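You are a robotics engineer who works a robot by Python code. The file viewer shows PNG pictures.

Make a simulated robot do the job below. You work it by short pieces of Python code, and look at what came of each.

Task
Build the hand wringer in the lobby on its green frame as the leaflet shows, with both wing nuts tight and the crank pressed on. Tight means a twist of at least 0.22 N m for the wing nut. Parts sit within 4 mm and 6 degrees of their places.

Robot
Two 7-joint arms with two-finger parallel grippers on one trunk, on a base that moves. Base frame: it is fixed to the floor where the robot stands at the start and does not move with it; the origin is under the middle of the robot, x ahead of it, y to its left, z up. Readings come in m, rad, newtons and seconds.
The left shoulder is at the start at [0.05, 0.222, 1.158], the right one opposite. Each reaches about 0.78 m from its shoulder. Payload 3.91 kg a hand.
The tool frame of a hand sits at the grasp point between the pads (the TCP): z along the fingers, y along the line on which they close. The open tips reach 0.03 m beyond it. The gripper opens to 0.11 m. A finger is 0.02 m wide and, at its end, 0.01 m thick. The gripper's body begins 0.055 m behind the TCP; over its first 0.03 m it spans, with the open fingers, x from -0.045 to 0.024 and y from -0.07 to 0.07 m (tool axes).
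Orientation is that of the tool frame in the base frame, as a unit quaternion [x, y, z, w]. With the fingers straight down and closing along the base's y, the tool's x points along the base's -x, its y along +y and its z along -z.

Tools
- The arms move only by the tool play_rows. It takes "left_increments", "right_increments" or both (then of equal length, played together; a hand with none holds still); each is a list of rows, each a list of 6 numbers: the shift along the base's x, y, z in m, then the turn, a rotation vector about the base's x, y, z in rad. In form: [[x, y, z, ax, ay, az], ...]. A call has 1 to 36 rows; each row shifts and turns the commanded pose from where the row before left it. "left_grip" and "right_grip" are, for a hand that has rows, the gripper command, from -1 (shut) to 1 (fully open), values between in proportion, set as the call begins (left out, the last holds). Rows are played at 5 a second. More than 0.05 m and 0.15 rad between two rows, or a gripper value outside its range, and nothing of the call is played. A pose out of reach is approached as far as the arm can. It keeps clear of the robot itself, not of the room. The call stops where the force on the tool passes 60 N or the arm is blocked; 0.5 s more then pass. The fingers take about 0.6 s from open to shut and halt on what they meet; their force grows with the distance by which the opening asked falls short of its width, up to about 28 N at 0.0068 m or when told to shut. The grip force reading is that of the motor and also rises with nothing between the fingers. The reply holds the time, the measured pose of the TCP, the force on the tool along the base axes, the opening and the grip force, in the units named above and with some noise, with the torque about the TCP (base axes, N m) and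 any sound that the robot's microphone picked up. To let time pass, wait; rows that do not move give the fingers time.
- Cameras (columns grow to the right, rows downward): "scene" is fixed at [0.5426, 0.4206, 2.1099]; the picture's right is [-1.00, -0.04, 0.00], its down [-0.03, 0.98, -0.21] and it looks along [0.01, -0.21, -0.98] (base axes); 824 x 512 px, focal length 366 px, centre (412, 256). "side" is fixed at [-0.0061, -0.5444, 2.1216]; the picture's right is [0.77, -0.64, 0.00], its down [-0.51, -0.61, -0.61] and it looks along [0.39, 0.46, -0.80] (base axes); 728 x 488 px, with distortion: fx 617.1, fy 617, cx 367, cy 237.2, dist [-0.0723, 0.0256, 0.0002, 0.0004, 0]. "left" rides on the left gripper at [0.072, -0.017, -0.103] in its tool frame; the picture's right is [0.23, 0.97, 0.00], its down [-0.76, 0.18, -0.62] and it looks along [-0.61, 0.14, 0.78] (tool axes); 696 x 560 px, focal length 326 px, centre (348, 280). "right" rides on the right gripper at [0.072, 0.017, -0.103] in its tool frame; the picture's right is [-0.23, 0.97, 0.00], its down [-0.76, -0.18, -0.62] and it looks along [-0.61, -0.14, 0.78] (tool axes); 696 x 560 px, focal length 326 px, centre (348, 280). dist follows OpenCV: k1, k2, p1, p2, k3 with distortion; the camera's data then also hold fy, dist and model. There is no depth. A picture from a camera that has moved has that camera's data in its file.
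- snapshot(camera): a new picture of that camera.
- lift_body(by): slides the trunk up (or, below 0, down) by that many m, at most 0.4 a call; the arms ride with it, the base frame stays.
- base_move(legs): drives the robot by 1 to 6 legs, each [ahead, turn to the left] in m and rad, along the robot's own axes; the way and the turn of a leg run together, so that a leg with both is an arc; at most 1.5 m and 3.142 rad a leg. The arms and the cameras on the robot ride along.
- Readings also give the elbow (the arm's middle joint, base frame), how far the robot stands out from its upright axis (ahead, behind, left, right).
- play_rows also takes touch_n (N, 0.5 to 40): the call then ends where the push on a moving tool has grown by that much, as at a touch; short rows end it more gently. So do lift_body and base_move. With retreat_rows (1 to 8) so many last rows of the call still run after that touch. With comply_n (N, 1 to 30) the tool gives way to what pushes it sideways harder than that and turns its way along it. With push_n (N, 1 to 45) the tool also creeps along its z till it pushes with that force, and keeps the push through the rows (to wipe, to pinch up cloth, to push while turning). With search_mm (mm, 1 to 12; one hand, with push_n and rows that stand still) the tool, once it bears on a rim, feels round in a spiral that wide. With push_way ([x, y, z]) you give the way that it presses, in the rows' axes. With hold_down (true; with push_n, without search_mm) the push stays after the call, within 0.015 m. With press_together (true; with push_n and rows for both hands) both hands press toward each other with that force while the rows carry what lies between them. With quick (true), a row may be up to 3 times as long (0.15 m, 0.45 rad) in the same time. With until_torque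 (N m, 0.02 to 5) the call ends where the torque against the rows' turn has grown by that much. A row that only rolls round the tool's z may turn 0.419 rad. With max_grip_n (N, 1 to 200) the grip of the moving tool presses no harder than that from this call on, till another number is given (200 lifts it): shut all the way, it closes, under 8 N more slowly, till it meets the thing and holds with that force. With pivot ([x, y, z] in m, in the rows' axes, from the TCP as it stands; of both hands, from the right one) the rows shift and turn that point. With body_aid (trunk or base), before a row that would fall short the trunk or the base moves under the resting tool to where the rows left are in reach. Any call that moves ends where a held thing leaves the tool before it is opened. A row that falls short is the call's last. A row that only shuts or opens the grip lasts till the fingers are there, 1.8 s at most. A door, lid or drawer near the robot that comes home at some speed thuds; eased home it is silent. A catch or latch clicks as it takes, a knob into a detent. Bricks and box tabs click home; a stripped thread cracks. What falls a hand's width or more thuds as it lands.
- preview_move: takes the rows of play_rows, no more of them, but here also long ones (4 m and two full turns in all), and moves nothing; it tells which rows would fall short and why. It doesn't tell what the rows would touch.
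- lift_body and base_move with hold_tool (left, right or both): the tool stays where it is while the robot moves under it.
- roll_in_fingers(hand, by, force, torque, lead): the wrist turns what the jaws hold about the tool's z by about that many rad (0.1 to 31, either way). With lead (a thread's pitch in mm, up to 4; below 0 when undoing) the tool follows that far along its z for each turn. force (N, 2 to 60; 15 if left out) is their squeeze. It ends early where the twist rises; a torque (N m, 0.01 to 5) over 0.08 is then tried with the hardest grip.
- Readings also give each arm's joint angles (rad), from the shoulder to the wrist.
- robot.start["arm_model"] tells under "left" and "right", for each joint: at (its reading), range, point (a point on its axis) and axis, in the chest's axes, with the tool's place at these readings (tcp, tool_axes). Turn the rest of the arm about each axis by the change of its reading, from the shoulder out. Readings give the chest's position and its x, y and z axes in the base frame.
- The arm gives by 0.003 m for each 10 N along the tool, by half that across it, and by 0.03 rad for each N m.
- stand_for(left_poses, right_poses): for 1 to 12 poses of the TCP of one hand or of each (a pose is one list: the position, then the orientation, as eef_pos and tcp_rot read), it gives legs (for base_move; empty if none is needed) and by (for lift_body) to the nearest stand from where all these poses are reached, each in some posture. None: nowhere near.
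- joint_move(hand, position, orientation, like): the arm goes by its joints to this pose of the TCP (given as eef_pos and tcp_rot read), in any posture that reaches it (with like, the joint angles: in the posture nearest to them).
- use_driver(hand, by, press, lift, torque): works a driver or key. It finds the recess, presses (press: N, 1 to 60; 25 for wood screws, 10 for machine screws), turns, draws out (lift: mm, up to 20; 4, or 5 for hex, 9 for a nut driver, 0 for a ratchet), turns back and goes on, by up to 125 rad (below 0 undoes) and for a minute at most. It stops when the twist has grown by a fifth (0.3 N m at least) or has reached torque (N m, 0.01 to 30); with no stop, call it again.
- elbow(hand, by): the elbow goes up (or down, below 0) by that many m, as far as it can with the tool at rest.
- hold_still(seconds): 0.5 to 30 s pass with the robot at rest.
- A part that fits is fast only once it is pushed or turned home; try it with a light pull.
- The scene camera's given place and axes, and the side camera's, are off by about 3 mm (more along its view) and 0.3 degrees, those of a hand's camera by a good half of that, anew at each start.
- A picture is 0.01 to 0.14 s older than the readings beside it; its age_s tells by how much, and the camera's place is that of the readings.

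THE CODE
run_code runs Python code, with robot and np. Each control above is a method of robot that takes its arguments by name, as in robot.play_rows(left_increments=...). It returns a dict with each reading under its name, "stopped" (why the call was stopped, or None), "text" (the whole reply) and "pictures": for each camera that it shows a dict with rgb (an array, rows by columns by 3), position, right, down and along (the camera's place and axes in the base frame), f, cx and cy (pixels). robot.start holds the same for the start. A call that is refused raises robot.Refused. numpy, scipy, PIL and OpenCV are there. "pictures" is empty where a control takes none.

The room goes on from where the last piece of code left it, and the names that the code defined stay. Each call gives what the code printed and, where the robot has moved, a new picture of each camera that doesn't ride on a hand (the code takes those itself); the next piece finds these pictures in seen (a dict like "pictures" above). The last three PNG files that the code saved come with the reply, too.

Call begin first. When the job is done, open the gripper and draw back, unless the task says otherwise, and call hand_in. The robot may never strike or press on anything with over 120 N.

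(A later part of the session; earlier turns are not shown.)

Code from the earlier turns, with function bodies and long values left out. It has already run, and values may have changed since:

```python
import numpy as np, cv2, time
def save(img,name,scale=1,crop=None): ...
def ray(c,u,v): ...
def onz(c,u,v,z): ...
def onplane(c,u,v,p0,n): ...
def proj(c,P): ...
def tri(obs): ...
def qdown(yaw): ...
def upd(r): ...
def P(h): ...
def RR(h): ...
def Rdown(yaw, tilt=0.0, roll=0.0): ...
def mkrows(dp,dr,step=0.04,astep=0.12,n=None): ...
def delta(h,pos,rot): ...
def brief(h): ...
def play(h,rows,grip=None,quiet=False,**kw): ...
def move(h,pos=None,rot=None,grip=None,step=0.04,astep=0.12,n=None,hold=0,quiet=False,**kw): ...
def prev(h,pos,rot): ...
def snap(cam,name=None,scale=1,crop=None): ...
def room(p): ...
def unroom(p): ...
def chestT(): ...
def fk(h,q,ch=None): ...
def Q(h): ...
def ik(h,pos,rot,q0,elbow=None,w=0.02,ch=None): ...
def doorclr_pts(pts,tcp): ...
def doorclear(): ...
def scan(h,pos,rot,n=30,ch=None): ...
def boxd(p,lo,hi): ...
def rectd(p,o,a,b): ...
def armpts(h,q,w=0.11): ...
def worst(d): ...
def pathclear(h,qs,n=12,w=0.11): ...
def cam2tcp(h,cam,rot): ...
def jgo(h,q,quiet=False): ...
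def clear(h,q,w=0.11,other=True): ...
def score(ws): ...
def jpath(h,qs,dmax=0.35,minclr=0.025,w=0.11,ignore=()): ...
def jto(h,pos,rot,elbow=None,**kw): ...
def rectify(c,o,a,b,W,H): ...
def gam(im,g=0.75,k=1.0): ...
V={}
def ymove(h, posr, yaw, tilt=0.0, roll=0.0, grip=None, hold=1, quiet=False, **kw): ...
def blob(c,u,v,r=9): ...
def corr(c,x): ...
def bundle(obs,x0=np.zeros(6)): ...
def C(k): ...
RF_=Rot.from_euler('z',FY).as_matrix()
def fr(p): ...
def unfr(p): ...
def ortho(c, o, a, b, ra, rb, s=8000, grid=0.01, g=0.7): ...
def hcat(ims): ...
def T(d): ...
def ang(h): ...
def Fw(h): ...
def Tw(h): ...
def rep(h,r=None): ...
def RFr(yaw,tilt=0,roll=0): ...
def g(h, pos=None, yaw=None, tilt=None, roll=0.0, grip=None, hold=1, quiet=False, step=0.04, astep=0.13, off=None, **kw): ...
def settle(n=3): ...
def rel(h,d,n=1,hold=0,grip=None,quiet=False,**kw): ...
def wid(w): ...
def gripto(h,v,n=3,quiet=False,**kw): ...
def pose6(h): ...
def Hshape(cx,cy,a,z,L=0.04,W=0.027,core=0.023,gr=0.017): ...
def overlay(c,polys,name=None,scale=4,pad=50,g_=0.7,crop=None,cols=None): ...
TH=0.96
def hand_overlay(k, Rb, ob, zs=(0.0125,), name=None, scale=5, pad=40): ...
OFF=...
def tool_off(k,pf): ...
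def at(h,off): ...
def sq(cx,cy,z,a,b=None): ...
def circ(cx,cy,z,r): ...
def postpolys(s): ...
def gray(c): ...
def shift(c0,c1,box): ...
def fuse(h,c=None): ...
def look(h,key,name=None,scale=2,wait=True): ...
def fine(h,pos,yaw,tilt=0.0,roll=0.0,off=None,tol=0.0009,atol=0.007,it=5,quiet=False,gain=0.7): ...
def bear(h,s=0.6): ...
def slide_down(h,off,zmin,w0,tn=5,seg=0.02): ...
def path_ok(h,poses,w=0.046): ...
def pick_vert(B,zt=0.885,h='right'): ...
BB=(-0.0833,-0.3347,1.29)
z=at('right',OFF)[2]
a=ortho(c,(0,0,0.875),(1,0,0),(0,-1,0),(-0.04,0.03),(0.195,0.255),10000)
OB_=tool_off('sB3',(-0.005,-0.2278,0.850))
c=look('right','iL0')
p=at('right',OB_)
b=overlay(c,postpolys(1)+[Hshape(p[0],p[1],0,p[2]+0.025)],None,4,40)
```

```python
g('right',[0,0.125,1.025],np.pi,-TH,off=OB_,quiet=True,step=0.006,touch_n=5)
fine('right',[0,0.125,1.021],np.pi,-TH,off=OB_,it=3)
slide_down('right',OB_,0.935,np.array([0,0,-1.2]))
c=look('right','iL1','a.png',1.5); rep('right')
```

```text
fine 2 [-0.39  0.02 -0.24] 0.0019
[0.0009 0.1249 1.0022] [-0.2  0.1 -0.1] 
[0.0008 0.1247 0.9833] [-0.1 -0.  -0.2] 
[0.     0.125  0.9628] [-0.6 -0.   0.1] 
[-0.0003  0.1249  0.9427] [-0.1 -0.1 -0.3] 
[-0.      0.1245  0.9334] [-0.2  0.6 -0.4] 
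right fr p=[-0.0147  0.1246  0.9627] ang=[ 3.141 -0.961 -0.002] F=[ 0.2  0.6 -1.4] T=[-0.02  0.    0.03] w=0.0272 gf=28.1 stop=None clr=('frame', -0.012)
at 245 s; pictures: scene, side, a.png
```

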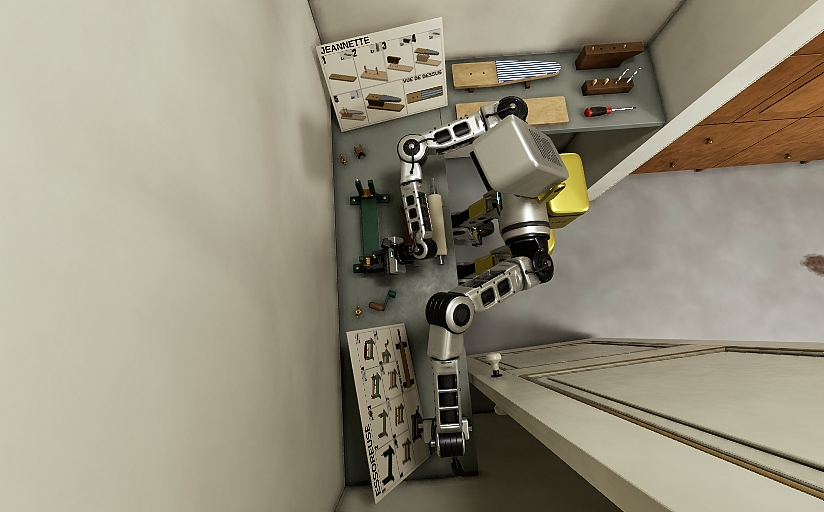

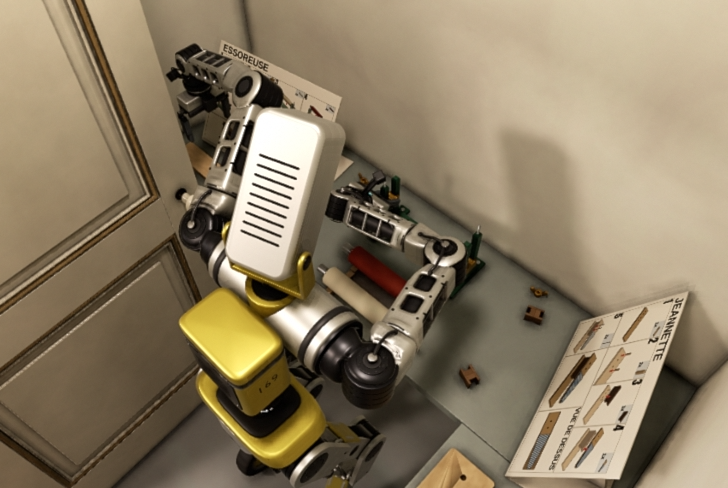

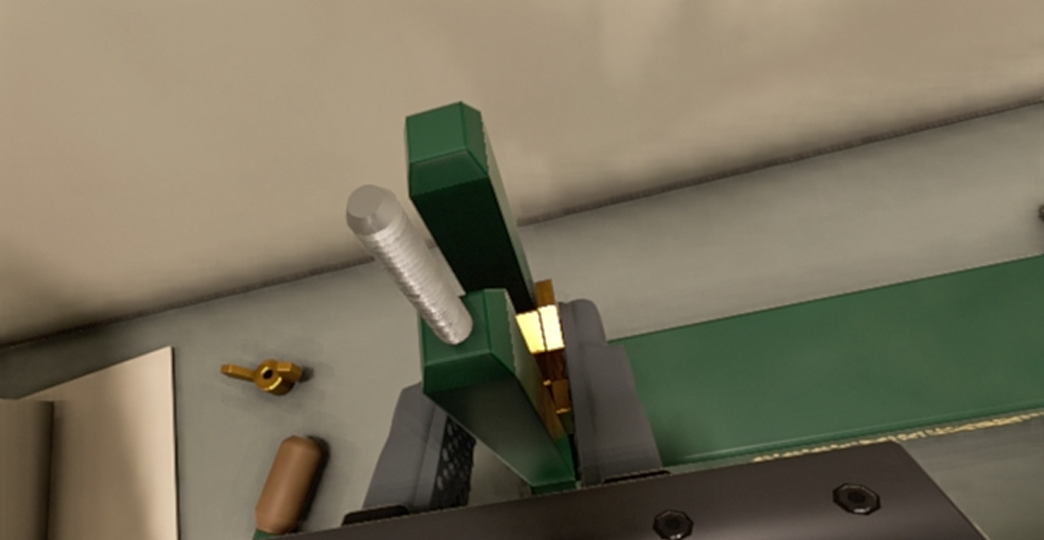

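```python
s=slide_down('right',OB_,0.893,np.array([0,0,-1.2]),tn=4)
z=at('right',OB_)[2]
if z<0.903:
    gripto('right',wid(0.046),3,quiet=True)
    rel('right',[-0.04,0,0.05],n=5,touch_n=5,quiet=True)
    rel('right',[-0.04,0,0.04],n=2,hold=1)
    c=look('right','chk2'); overlay(c,[Hshape(0,0.125,0,0.925)],'a.png',4,60)
    path_ok('right',[((-0.15,0.06,1.06),np.pi,-0.3),((-0.19,-0.0,1.06),np.pi/2,0),((-0.19,-0.08,1.03),np.pi/2,0),((-0.25,0.0,0.89),np.pi/2,0),((-0.25,0.0,0.89),-np.pi/2,0),((0,0.0,0.94),np.pi/2,0)],0.08)
```

```text
[0.0015 0.1243 0.9149] [-0.2  0.4 -0.2] 
right fr p=[-0.016   0.1247  0.9279] ang=[ 3.139 -0.962 -0.003] F=[ 0.1 -0.2 -0.2] T=[ 0.04  0.01 -0.01] w=0.0272 gf=28.2 stop=stopped in row 6 (right hand): the force on the tool changed by as much as was asked; the commanded pose now lies on the row's line, as far along as the tool got clr=('frame', -0.012)
   >> stopped in row 6 (right hand): the force on the tool changed by as much as was asked; the commanded pose now lies on the row's line, as far along as the tool got
[-0.0011  0.1246  0.8991] [0.7 0.2 0.9] STOP
right fr p=[-0.0941  0.1261  1.0182] ang=[ 3.139 -0.962 -0.003] F=[ 0.2 -1.   0.6] T=[-0.03 -0.05 -0.04] w=0.0460 gf=0.1 stop=None clr=('frame', 0.032)
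(np.float64(0.0), array([ 1.52, -0.01, -1.23,  1.84,  1.3 , -1.98, -1.41]), ('head', 0.092))
(np.float64(0.0), array([ 1.48,  0.17, -1.15,  1.97,  1.65, -1.98,  0.21]), ('head', 0.084))
(np.float64(0.0), array([ 1.37,  0.46, -1.12,  2.19,  1.63, -1.97,  0.11]), ('head', 0.084))
(np.float64(0.0), array([ 1.12,  0.23, -1.5 ,  2.16,  1.18, -1.78,  0.3 ]), ('table', 0.003))
(np.float64(0.0), array([ 1.72,  0.13, -1.96,  2.16,  1.49, -1.18, -2.7 ]), ('table', 0.003))
(np.float64(0.0), array([ 1.8 ,  0.06, -2.03,  1.22,  1.96, -1.25, -0.54]), ('frame', -0.04))
at 255 s; pictures: scene, side, a.png
```

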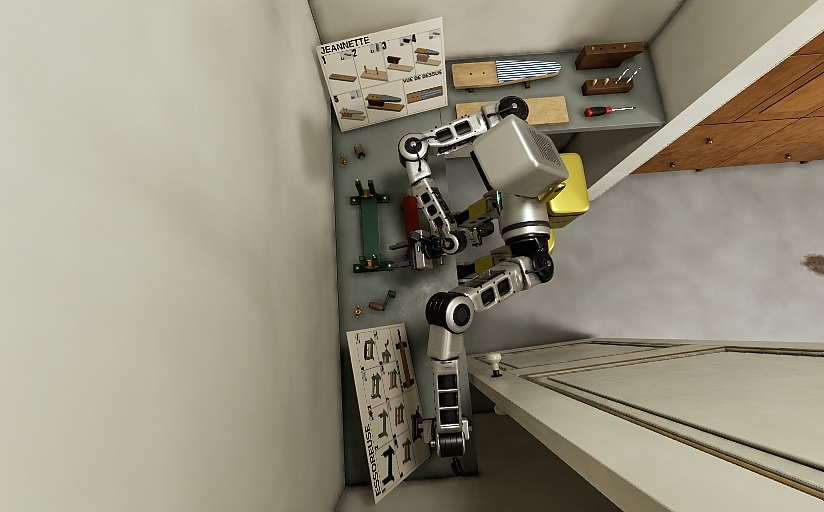

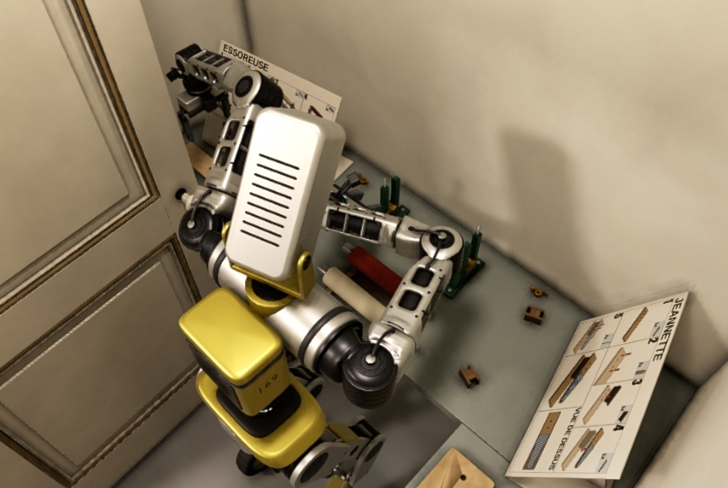

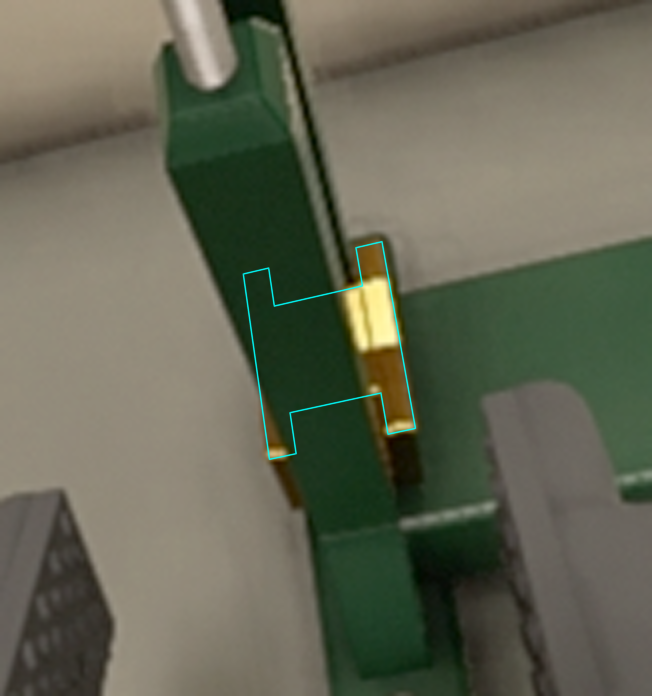

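```python
g('right',[-0.14,0.09,1.04],np.pi,-0.3,quiet=True,grip=1)
g('right',[-0.17,0.10,1.0],np.pi,-0.0); look('right','r1','a.png',2)
g('right',[-0.17,-0.13,1.0],np.pi,-0.0); look('right','r2','b.png',2)
g('right',[-0.20,-0.14,1.0],np.pi/2,-0.0); look('right','r3','c.png',2)
```

```text
right fr p=[-0.1693  0.1013  0.9994] ang=[3.141 0.002 0.004] F=[-0.6  0.3  0.9] T=[-0.02 -0.01  0.01] w=0.1099 gf=0.0 stop=None clr=('frame', 0.071)
right fr p=[-0.1707 -0.1317  0.9976] ang=[ 3.139  0.002 -0.   ] F=[-0.3 -0.6  0.1] T=[-0.04 -0.03  0.02] w=0.1099 gf=0.1 stop=None clr=('frame', 0.07)
right fr p=[-0.1993 -0.1386  1.002 ] ang=[ 1.571  0.001 -0.001] F=[-0.1  0.2  0. ] T=[-0.01  0.02  0.  ] w=0.1099 gf=0.0 stop=None clr=('head', 0.075)
at 264 s; pictures: scene, side, a.png, b.png, c.png
```

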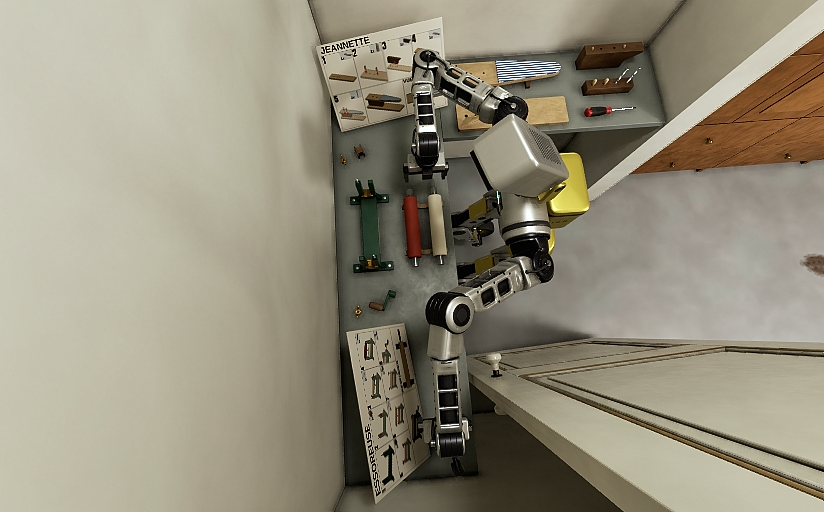

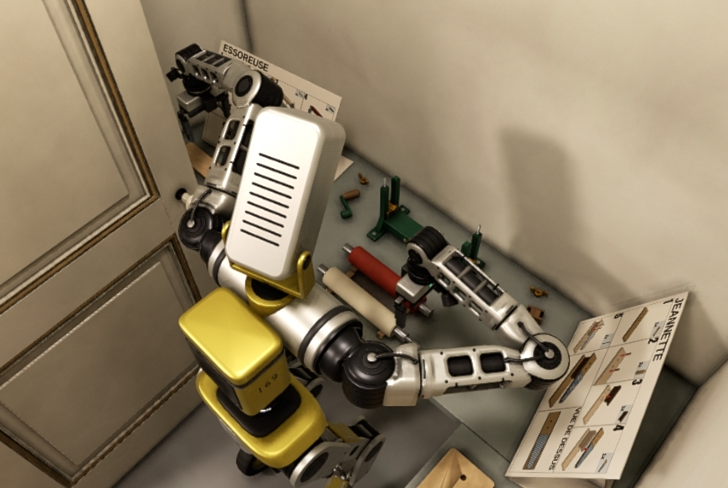

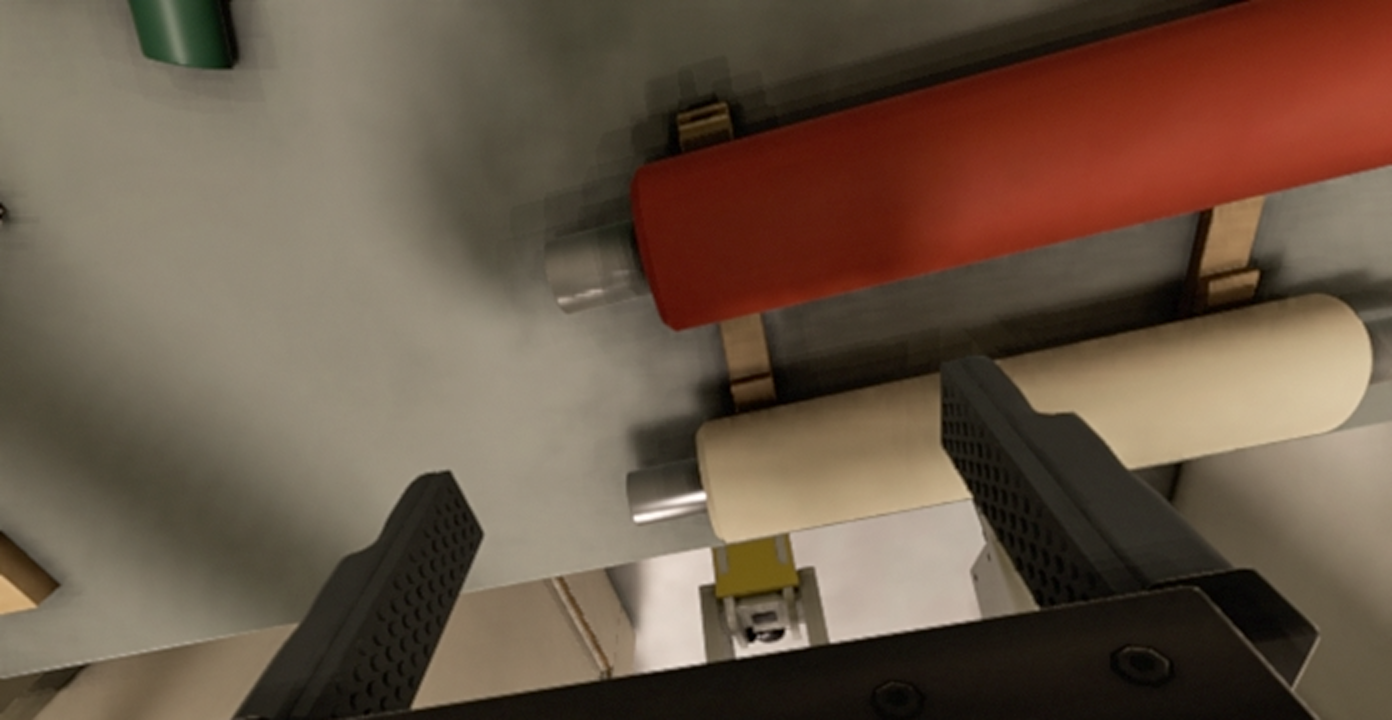

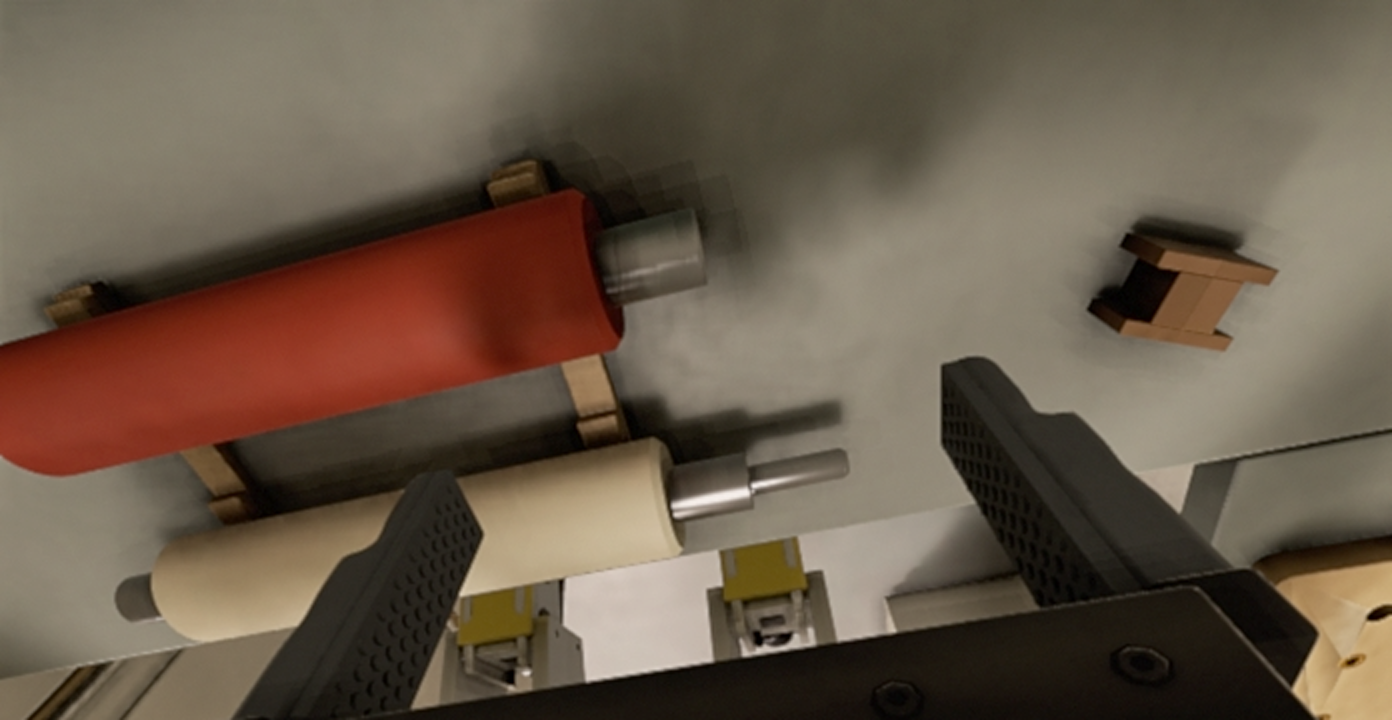

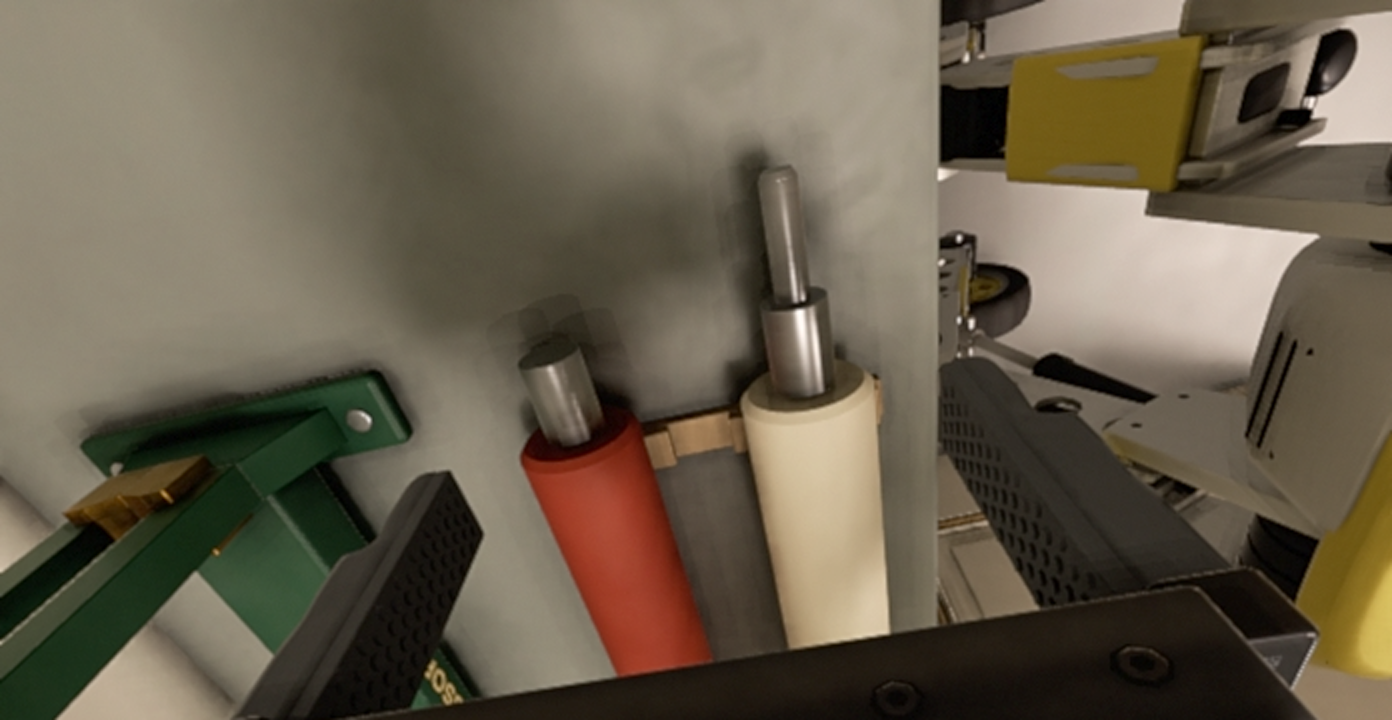

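```python
print('tip',T({'r2':(848,462),'r3':(777,169),'f6':(839,578)}))
print('red end',T({'r2':(701,247),'r3':(549,353),'b1':(1204,289)}))
zc=0.884
a=ortho(C('r2'),(0,0,zc),(0,-1,0),(-1,0,0),(0.09,0.20),(0.115,0.275),5000)
b=ortho(C('r3'),(0,0,zc),(0,-1,0),(-1,0,0),(0.09,0.20),(0.115,0.275),5000)
c_=ortho(C('r1'),(0,0,zc),(0,-1,0),(-1,0,0),(-0.16,-0.07),(0.115,0.275),5000)
save(hcat([c_,a,b]),'a.png')
```

```text
tip (array([-0.2325, -0.1768,  0.883 ]), [[0.4, -0.1], [0.1, 0.1], [-0.2, 0.0]])
red end (array([-0.1466, -0.1388,  0.8816]), [[-0.1, 0.3], [0.3, 0.2], [-0.6, 0.5]])
at 264 s; pictures: a.png
```

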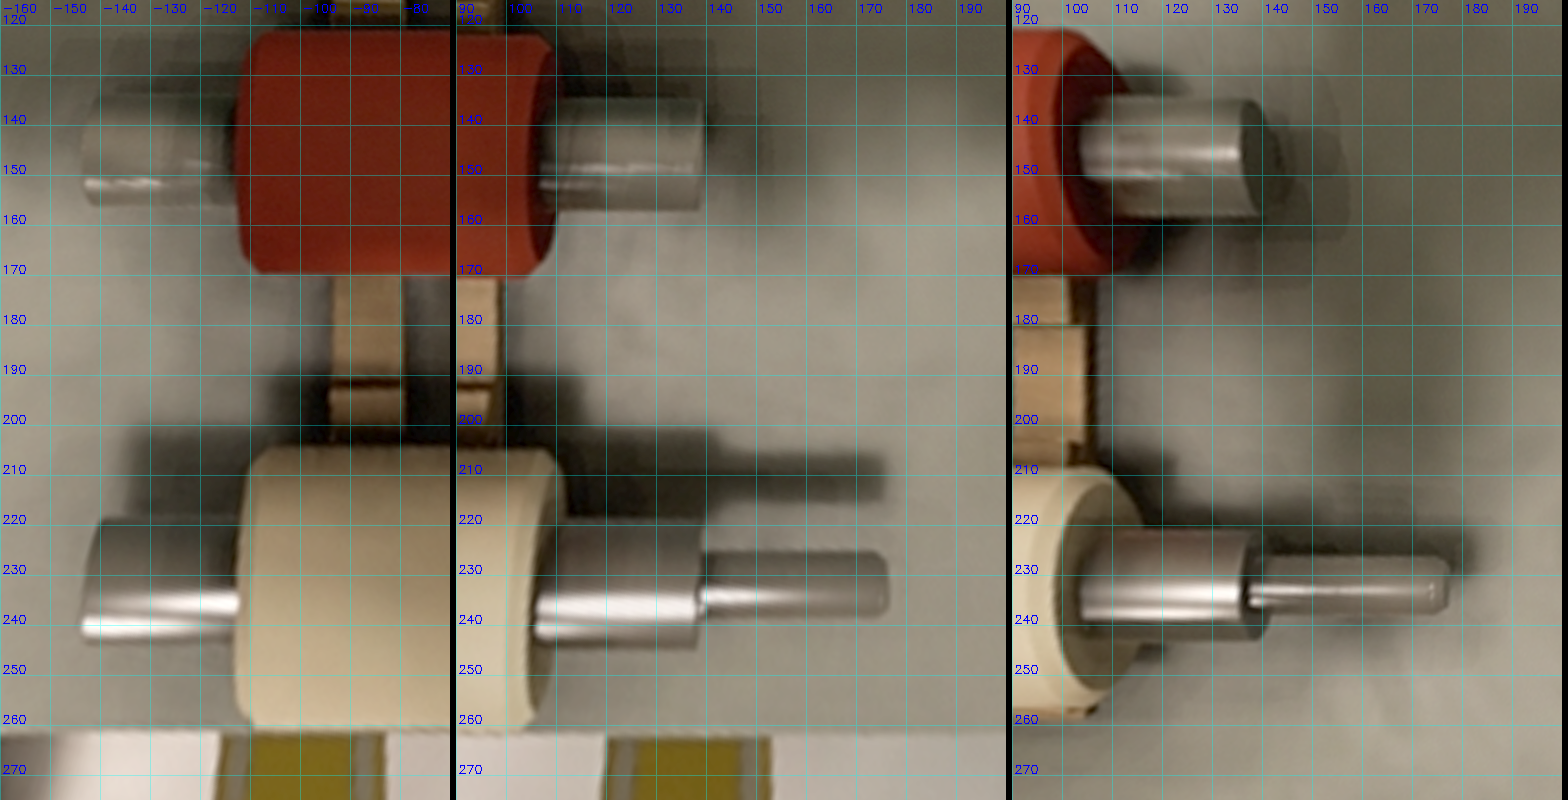

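```python
def rollpolys(u,v,z,pin=True):
    out=[]
    for r_,a,b in [(0.024,-0.1095,0.1095),(0.011,-0.1405,0.1405)]+([(0.006,-0.1795,-0.14)] if pin else []):
        out.append(np.array([(u-r_,v+a,z),(u+r_,v+a,z),(u+r_,v+b,z),(u-r_,v+b,z),(u-r_,v+a,z)]))
    return out
g('right',[-0.232,-0.002,0.955],np.pi/2,0,grip=wid(0.068))
c=look('right','rc0'); print(Q('right'),clear('right',Q('right'),0.068))
save(ortho(c,(0,0,0.882),(0,-1,0),(-1,0,0),(-0.10,0.08),(0.11,0.28),4500),'a.png')
```

```text
right fr p=[-0.2341 -0.0023  0.9554] ang=[ 1.569 -0.007 -0.001] F=[ 0.7 -0.3  0.3] T=[-0.01  0.05  0.  ] w=0.0683 gf=0.2 stop=None clr=('head', 0.041)
[ 1.457  0.234 -1.494  2.157  1.506 -1.679  0.34 ] {'door': 0.445, 'knob': 0.375, 'wall': 0.211, 'rwall': 0.351, 'lwall': 0.735, 'table': 0.067, 'leaf': 0.315, 'leafJ': 0.21, 'frame': 0.124, 'other': 0.188, 'head': 0.041}
at 266 s; pictures: scene, side, a.png
```

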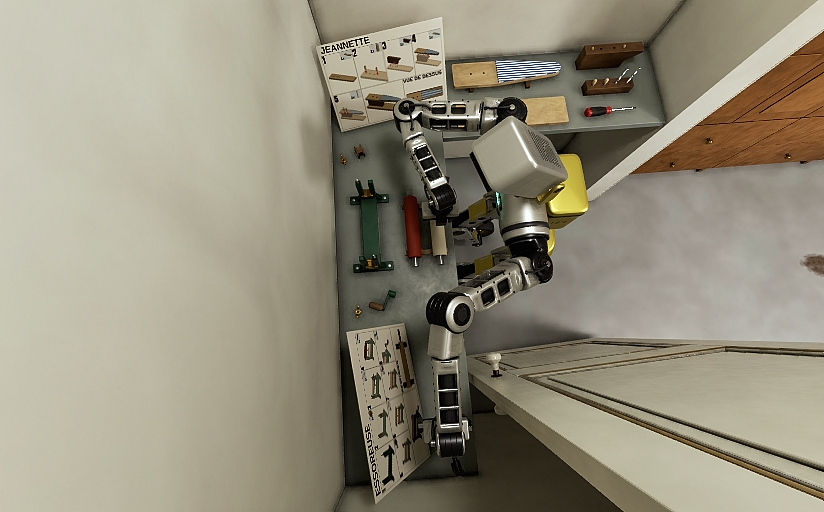

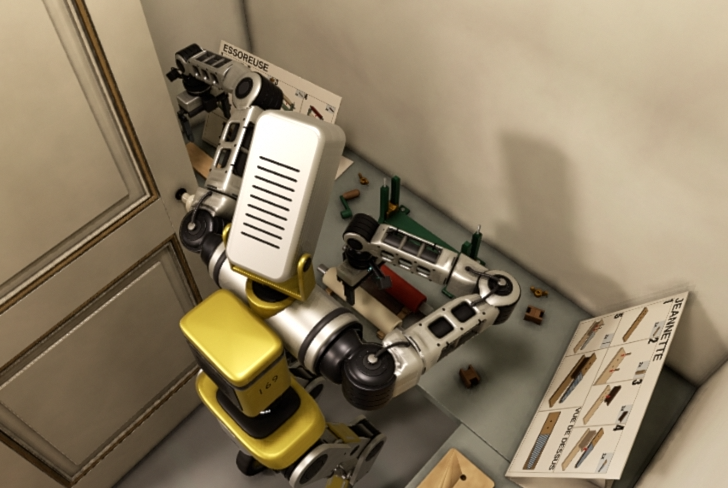

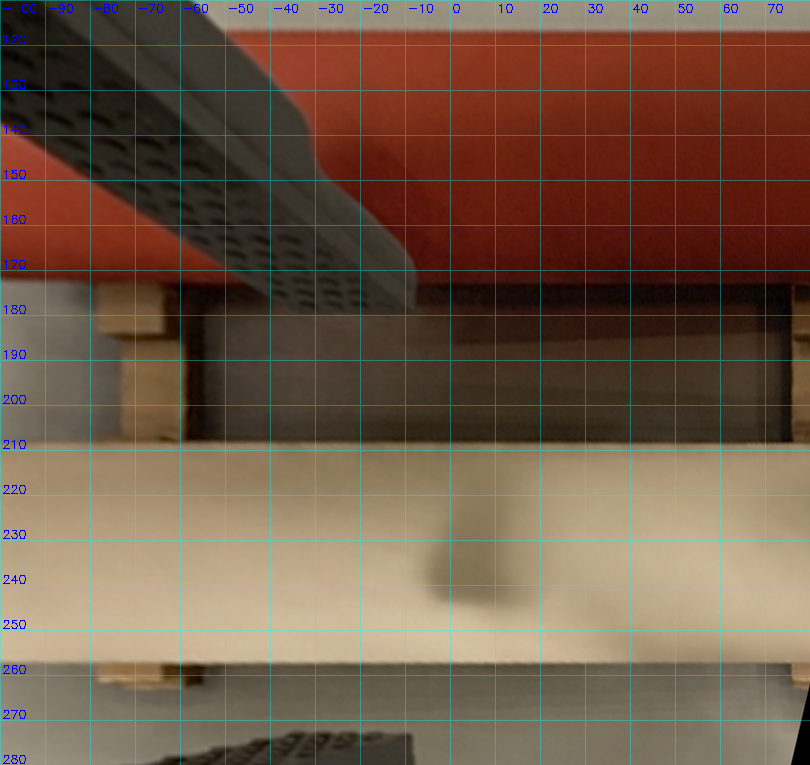

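```python
g('right',[-0.2327,-0.002,0.925],np.pi/2,0,quiet=True)
fine('right',[-0.2327,-0.002,0.92],np.pi/2,it=3)
z=fr(P('right'))[2]; rel('right',[0,0,0.888-z],n=6,hold=1,touch_n=5)
gripto('right',-1,4)
c=look('right','rc1'); print(fr(c['tcp']))
OR_=tool_off('rc1',(-0.2327,0.0025,0.882)); print(OR_)
rel('right',[0,0,0.012],n=4,hold=3); print(bear('right',1),Tw('right'))
c=look('right','rc2')
a=ortho(C('rc1'),(0,0,0.882),(0,-1,0),(-1,0,0),(-0.10,0.08),(0.19,0.28),4500)
d=fr(V['rc2']['tcp'])-fr(V['rc1']['tcp'])
b=ortho(C('rc2'),d+[0,0,0.882],(0,-1,0),(-1,0,0),(-0.10,0.08),(0.19,0.28),4500)
save(np.vstack([a,b]),'a.png')
```

```text
fine 1 [ 0.36  0.29 -1.04] 0.0044
right fr p=[-0.2316 -0.0029  0.8876] ang=[ 1.574  0.001 -0.001] F=[-0.   0.8  0. ] T=[-0.   -0.01 -0.03] w=0.0683 gf=0.1 stop=None clr=('table', 0.001)
right fr p=[-0.2321 -0.0029  0.8876] ang=[ 1.57   0.001 -0.001] F=[-1.   0.1 -0.5] T=[-0.08 -0.01 -0.01] w=0.0477 gf=27.9 stop=None clr=('table', 0.001)
[-0.2325 -0.003   0.8877]
[-0.0055  0.0002  0.0057]
right fr p=[-0.2329 -0.0024  0.8997] ang=[ 1.57   0.001 -0.001] F=[-0.9 -1.  -6.3] T=[-0.01  0.    0.03] w=0.0477 gf=27.8 stop=None clr=('table', 0.014)
[ 0.0383  0.2371 -7.15  ] [-0.052 -0.014  0.   ]
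at 274 s; pictures: scene, side, a.png
```

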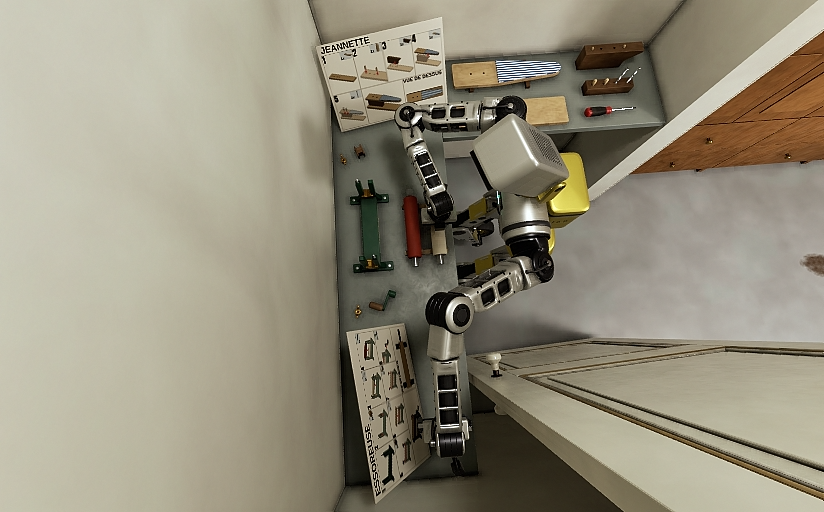

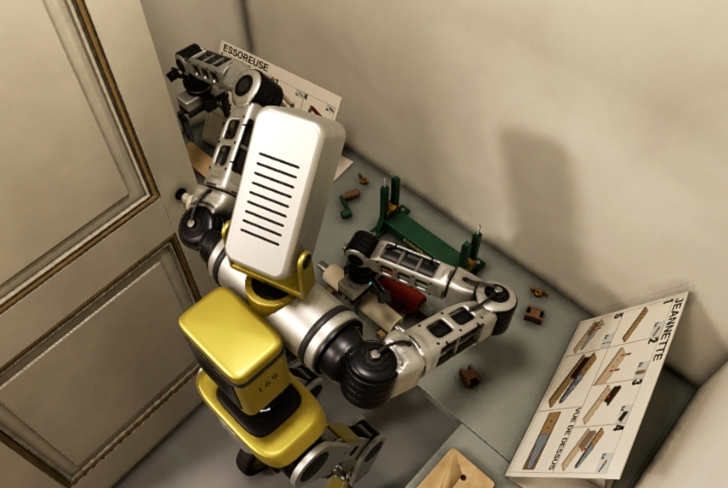

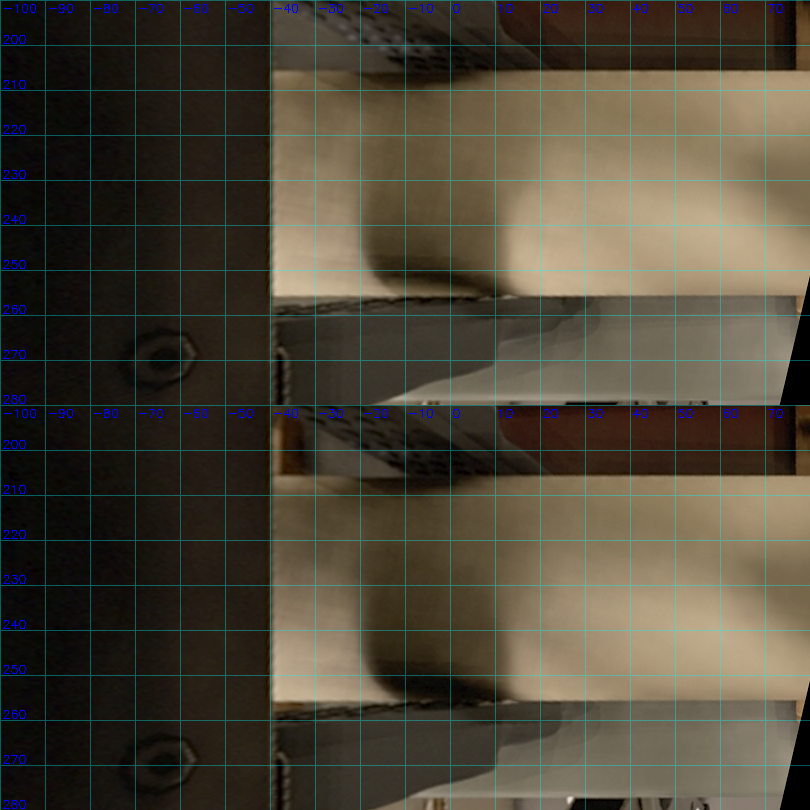

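```python
OR_=np.array([-0.0055,0.0,0.0057])
g('right',[-0.225,0.0,0.95],np.pi/2,0,off=OR_,step=0.02,quiet=True)
g('right',[-0.12,0.0,1.075],np.pi/2,0,off=OR_,step=0.025,quiet=True)
g('right',[0.0,0.0,1.075],np.pi/2,0,off=OR_,step=0.025)
fine('right',[0,0,1.058],np.pi/2,off=OR_,atol=0.004)
p=at('right',OR_); print(p,ang('right'),bear('right'))
S=snap('scene'); D=snap('side')
a=overlay(S,rollpolys(*p)+postpolys(1)+postpolys(-1),None,5,20)
b=overlay(D,rollpolys(*p)+postpolys(1)+postpolys(-1),None,5,20)
save(hcat([a,b]),'a.png')
```

```text
right fr p=[ 0.0013 -0.0044  1.0834] ang=[ 1.567 -0.     0.   ] F=[-0.4  0.  -7.2] T=[-0.05  0.01  0.02] w=0.0477 gf=27.8 stop=None clr=('frame', 0.021)
fine 3 [-0.17  0.71  0.02] 0.0027
[ 0.0002 -0.0007  1.058 ] [ 1.5684 -0.0003  0.0011] [ 0.4659  0.2769 -6.85  ]
at 282 s; pictures: scene, side, a.png
```

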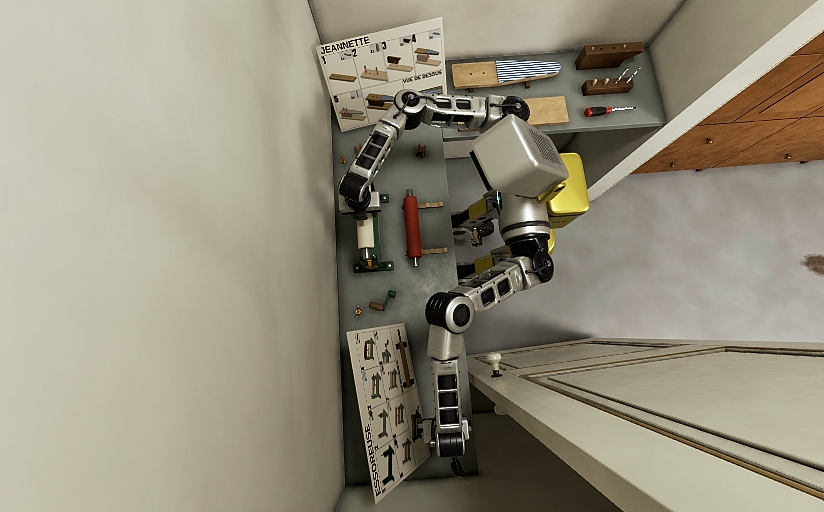

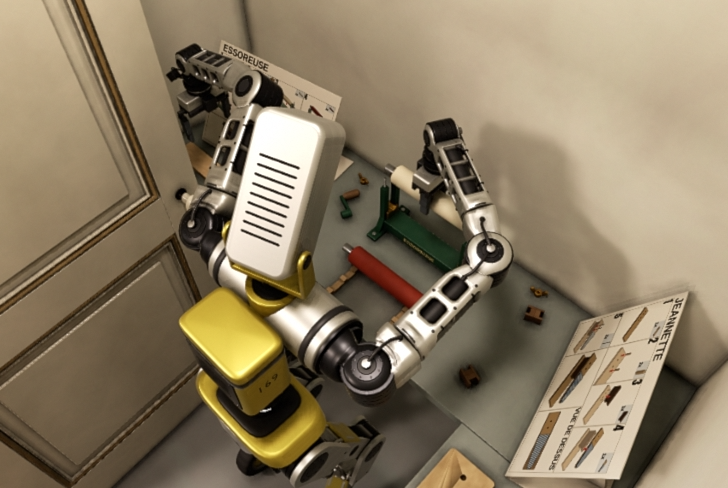

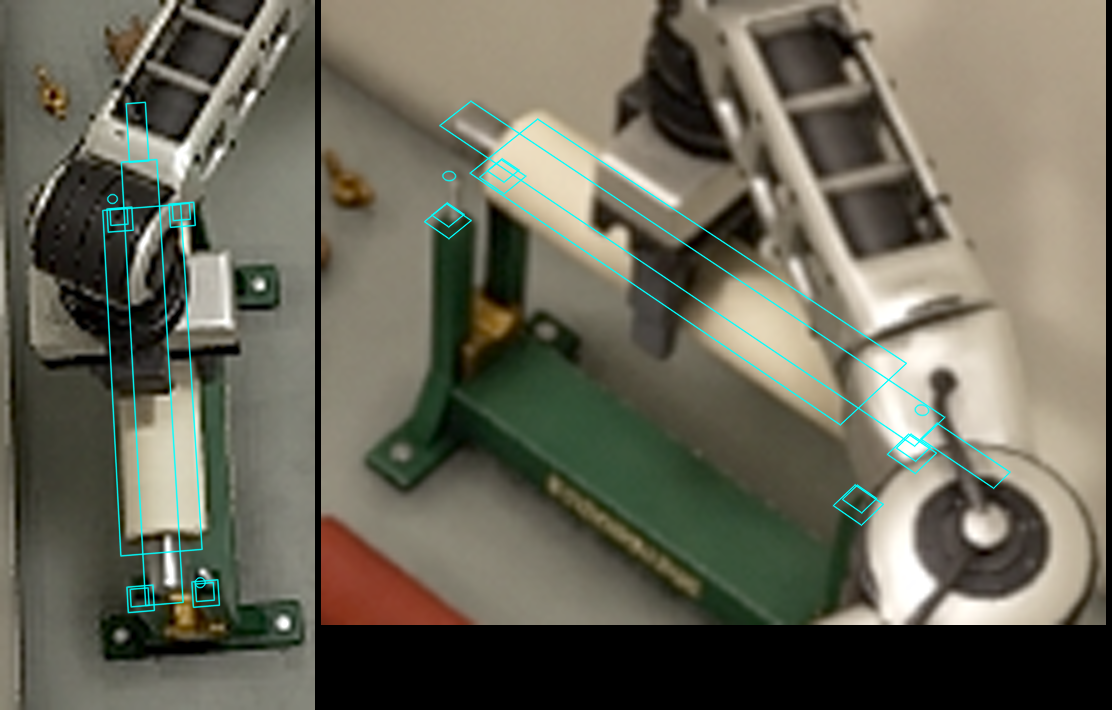

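```python
W0=np.array([0,0,-7.0])
def slide_down(h,off,zmin,w0,tn=5,seg=0.02):
    for i in range(20):
        z=at(h,off)[2]; d=min(seg,z-zmin)
        if d<0.0015: break
        dp=np.array([0,0,-d]); n=max(2,int(d/0.003))
        r=play(h,[list(map(float,np.r_[dp/n,0,0,0]))]*n,None,True,touch_n=tn); stopped=r['stopped']
        F=bear(h)-w0; print(at(h,off),np.round(F,1),np.round(Tw(h),2),'STOP' if stopped else '')
        if stopped: return True
        if np.abs(F[:2]).max()>1.2: rel(h,np.r_[np.clip(F[:2]*0.0002,-0.001,0.001),0],hold=1,quiet=True)
    return False
s=slide_down('right',OR_,0.955,W0,tn=4)
if not s:
    fine('right',[0,0,0.955],np.pi/2,off=OR_,it=3)
    s=slide_down('right',OR_,0.922,W0,tn=7)
rep('right')
D=snap('side'); save(gam(D['rgb']),'a.png',5,(350,150,520,320))
```

```text
[ 0.0013 -0.0005  1.0359] [-0.1 -0.1  0. ] [ 0.01 -0.   -0.03] 
[-0.0009 -0.0004  1.0187] [ 0.3 -0.1 -0.3] [ 0.01  0.01 -0.01] 
[-0.0015 -0.0002  1.0134] [ 1.5 -0.3 -0.3] [-0.05 -0.03 -0.27] STOP
right fr p=[-0.0015 -0.0056  1.0191] ang=[ 1.566 -0.003  0.   ] F=[ 2.2  0.2 -6.8] T=[-0.05 -0.03 -0.27] w=0.0477 gf=27.6 stop=None clr=('frame', -0.012)
at 288 s; pictures: scene, side, a.png
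```

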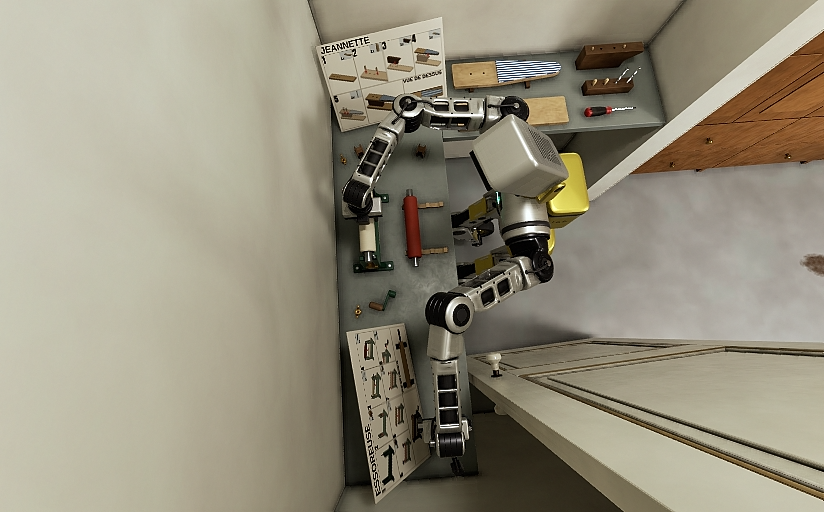

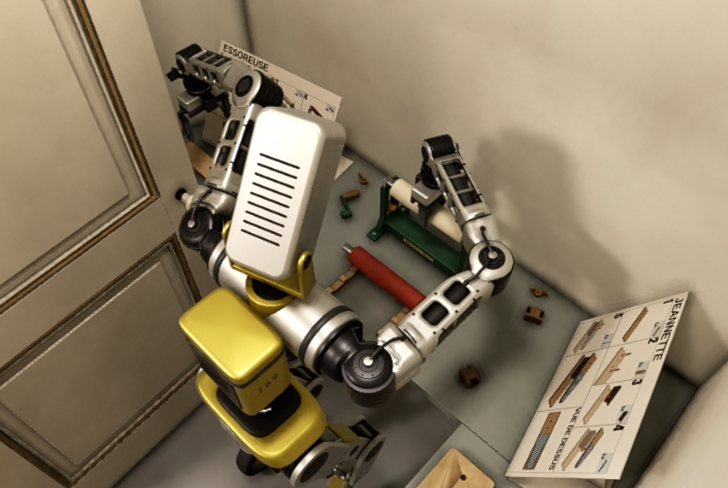

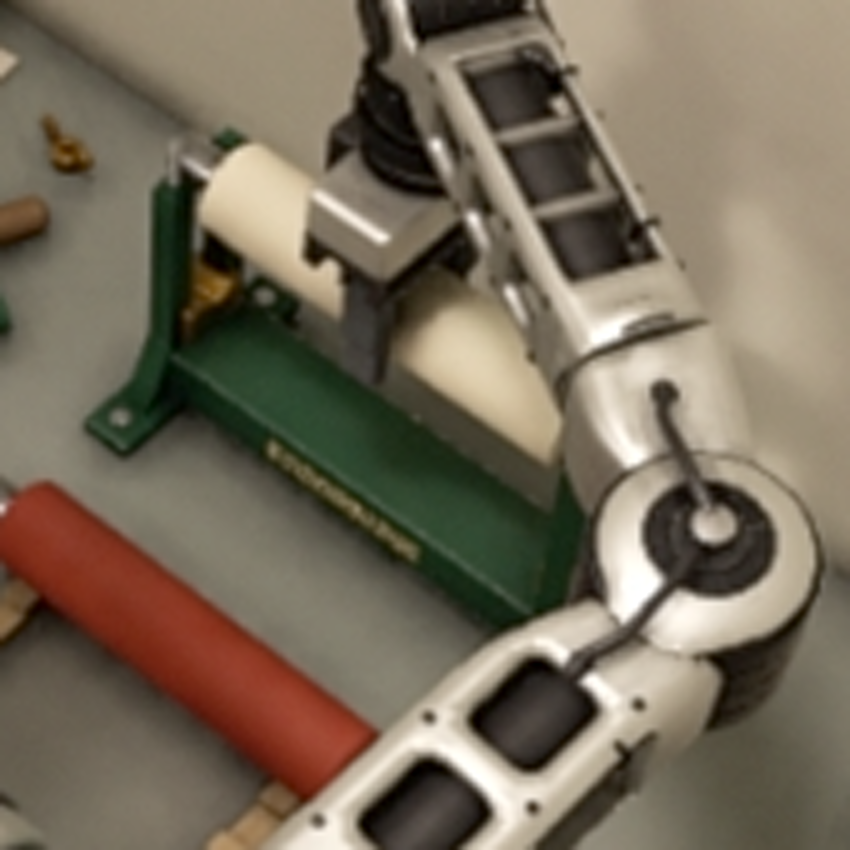

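```python
def adj(h,d,dyaw=0.0,hold=1):
    play(h,[list(map(float,np.r_[RF_@np.array(d,float),0,0,dyaw]))]+[[0.0]*6]*hold,None,True)
def slide_down(h,off,zmin,w0,tn=5,seg=0.02,yawc=0.0):
    for i in range(20):
        z=at(h,off)[2]; d=min(seg,z-zmin)
        if d<0.0015: break
        dp=np.array([0,0,-d]); n=max(2,int(d/0.003))
        r=play(h,[list(map(float,np.r_[dp/n,0,0,0]))]*n,None,True,touch_n=tn); stopped=r['stopped']
        F=bear(h)-w0; Tz=Tw(h)[2]; print(at(h,off),np.round(F,1),np.round(Tw(h),2),'STOP' if stopped else '')
        if stopped: return True
        if np.abs(F[:2]).max()>1.2 or (yawc and abs(Tz)>0.1): adj(h,np.r_[np.clip(F[:2]*0.00025,-0.001,0.001),0],float(np.clip(Tz*yawc,-0.005,0.005)))
    return False
adj('right',[0.001,0,0],-0.003); print(bear('right')-W0,Tw('right'))
s=slide_down('right',OR_,0.955,W0,tn=5,yawc=0.012)
if not s:
    print(at('right',OR_),ang('right'))
    s=slide_down('right',OR_,0.922,W0,tn=8,yawc=0.012,seg=0.04)
rep('right')
```

```text
[ 0.6632  0.0722 -0.06  ] [-0.0123 -0.0187  0.    ]
[ 0.0003 -0.001   0.9921] [ 0.2 -0.1 -0.1] [-0.01  0.02  0.01] 
[ 0.0003 -0.0014  0.9725] [-0.  -0.2 -0.3] [ 0.01  0.05 -0.01] 
[ 0.0007 -0.0008  0.9556] [-0.5 -0.2  0.1] [-0.06 -0.   -0.06] 
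[ 0.0007 -0.0008  0.9556] [1.57   0.0003 0.0057]
[-0.0006  0.0002  0.9327] [-0.3  0.1  2.6] [ 0.45  0.02 -0.03] STOP
right fr p=[-0.0006 -0.0053  0.9383] ang=[ 1.569  0.013 -0.002] F=[ 0.3  0.9 -4.2] T=[ 0.45  0.02 -0.03] w=0.0477 gf=28.1 stop=None clr=('frame', -0.041)
at 298 s; pictures: scene, side
```

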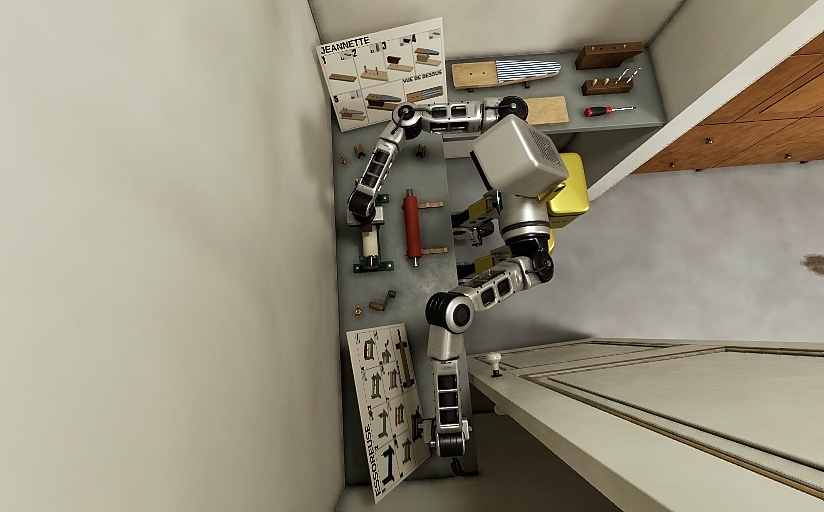

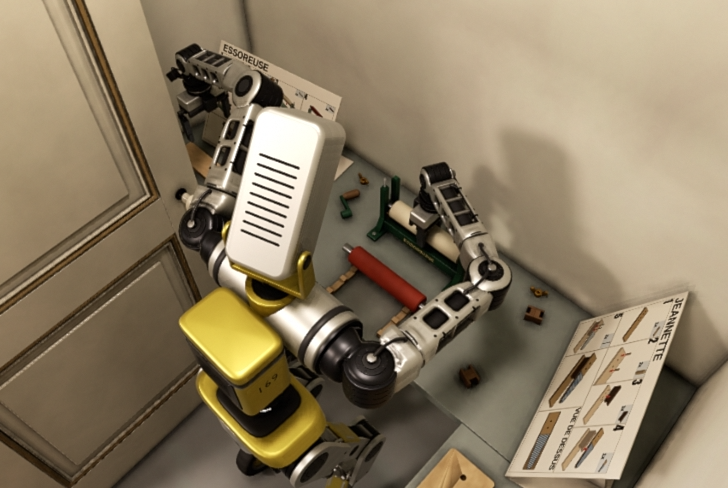

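```python
for i in range(4):
    rel('right',[0,0,-0.001],hold=1,quiet=True); F=bear('right'); print(at('right',OR_),np.round(F,1),np.round(Tw('right'),2))
    if F[2]>-1: break
gripto('right',wid(0.068),3)
rel('right',[0,0,0.07],n=4,quiet=True)
g('right',[0,0,1.09],np.pi/2,0,grip=1,quiet=True)
g('right',[0,0.10,1.09],np.pi/2,0); c=look('right','k1')
a=ortho(c,(0,0,0.931),(0,-1,0),(-1,0,0),(-0.16,-0.08),(-0.04,0.04),6000)
g('right',[0,-0.06,1.09],np.pi/2,0); c=look('right','k2')
b=ortho(c,(0,0,0.931),(0,-1,0),(-1,0,0),(0.07,0.19),(-0.04,0.04),6000)
save(hcat([a,b]),'a.png')
```

```text
[-0.0006  0.0001  0.9326] [-0.2  1.  -3.8] [0.45 0.02 0.  ]
[-0.0002 -0.      0.9307] [ 1.8 -0.7 -1.7] [0.42 0.   0.02]
[-0.0002 -0.      0.9307] [ 0.4  0.7 -0. ] [0.39 0.   0.01]
right fr p=[-0.0004 -0.0058  0.9359] ang=[ 1.569 -0.     0.   ] F=[-0.3  0.2  0.1] T=[ 0.02 -0.02 -0.01] w=0.0675 gf=0.0 stop=None clr=('frame', -0.042)
right fr p=[-0.0029  0.0964  1.0879] ang=[1.577 0.004 0.004] F=[-0.3  0.9  1.4] T=[0.01 0.03 0.  ] w=0.1099 gf=0.0 stop=None clr=('frame', 0.034)
right fr p=[ 0.0009 -0.0602  1.0904] ang=[ 1.571  0.001 -0.001] F=[-0.6 -0.   0.2] T=[ 0.02 -0.    0.02] w=0.1099 gf=0.0 stop=None clr=('frame', 0.035)
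at 310 s; pictures: scene, side, a.png
```

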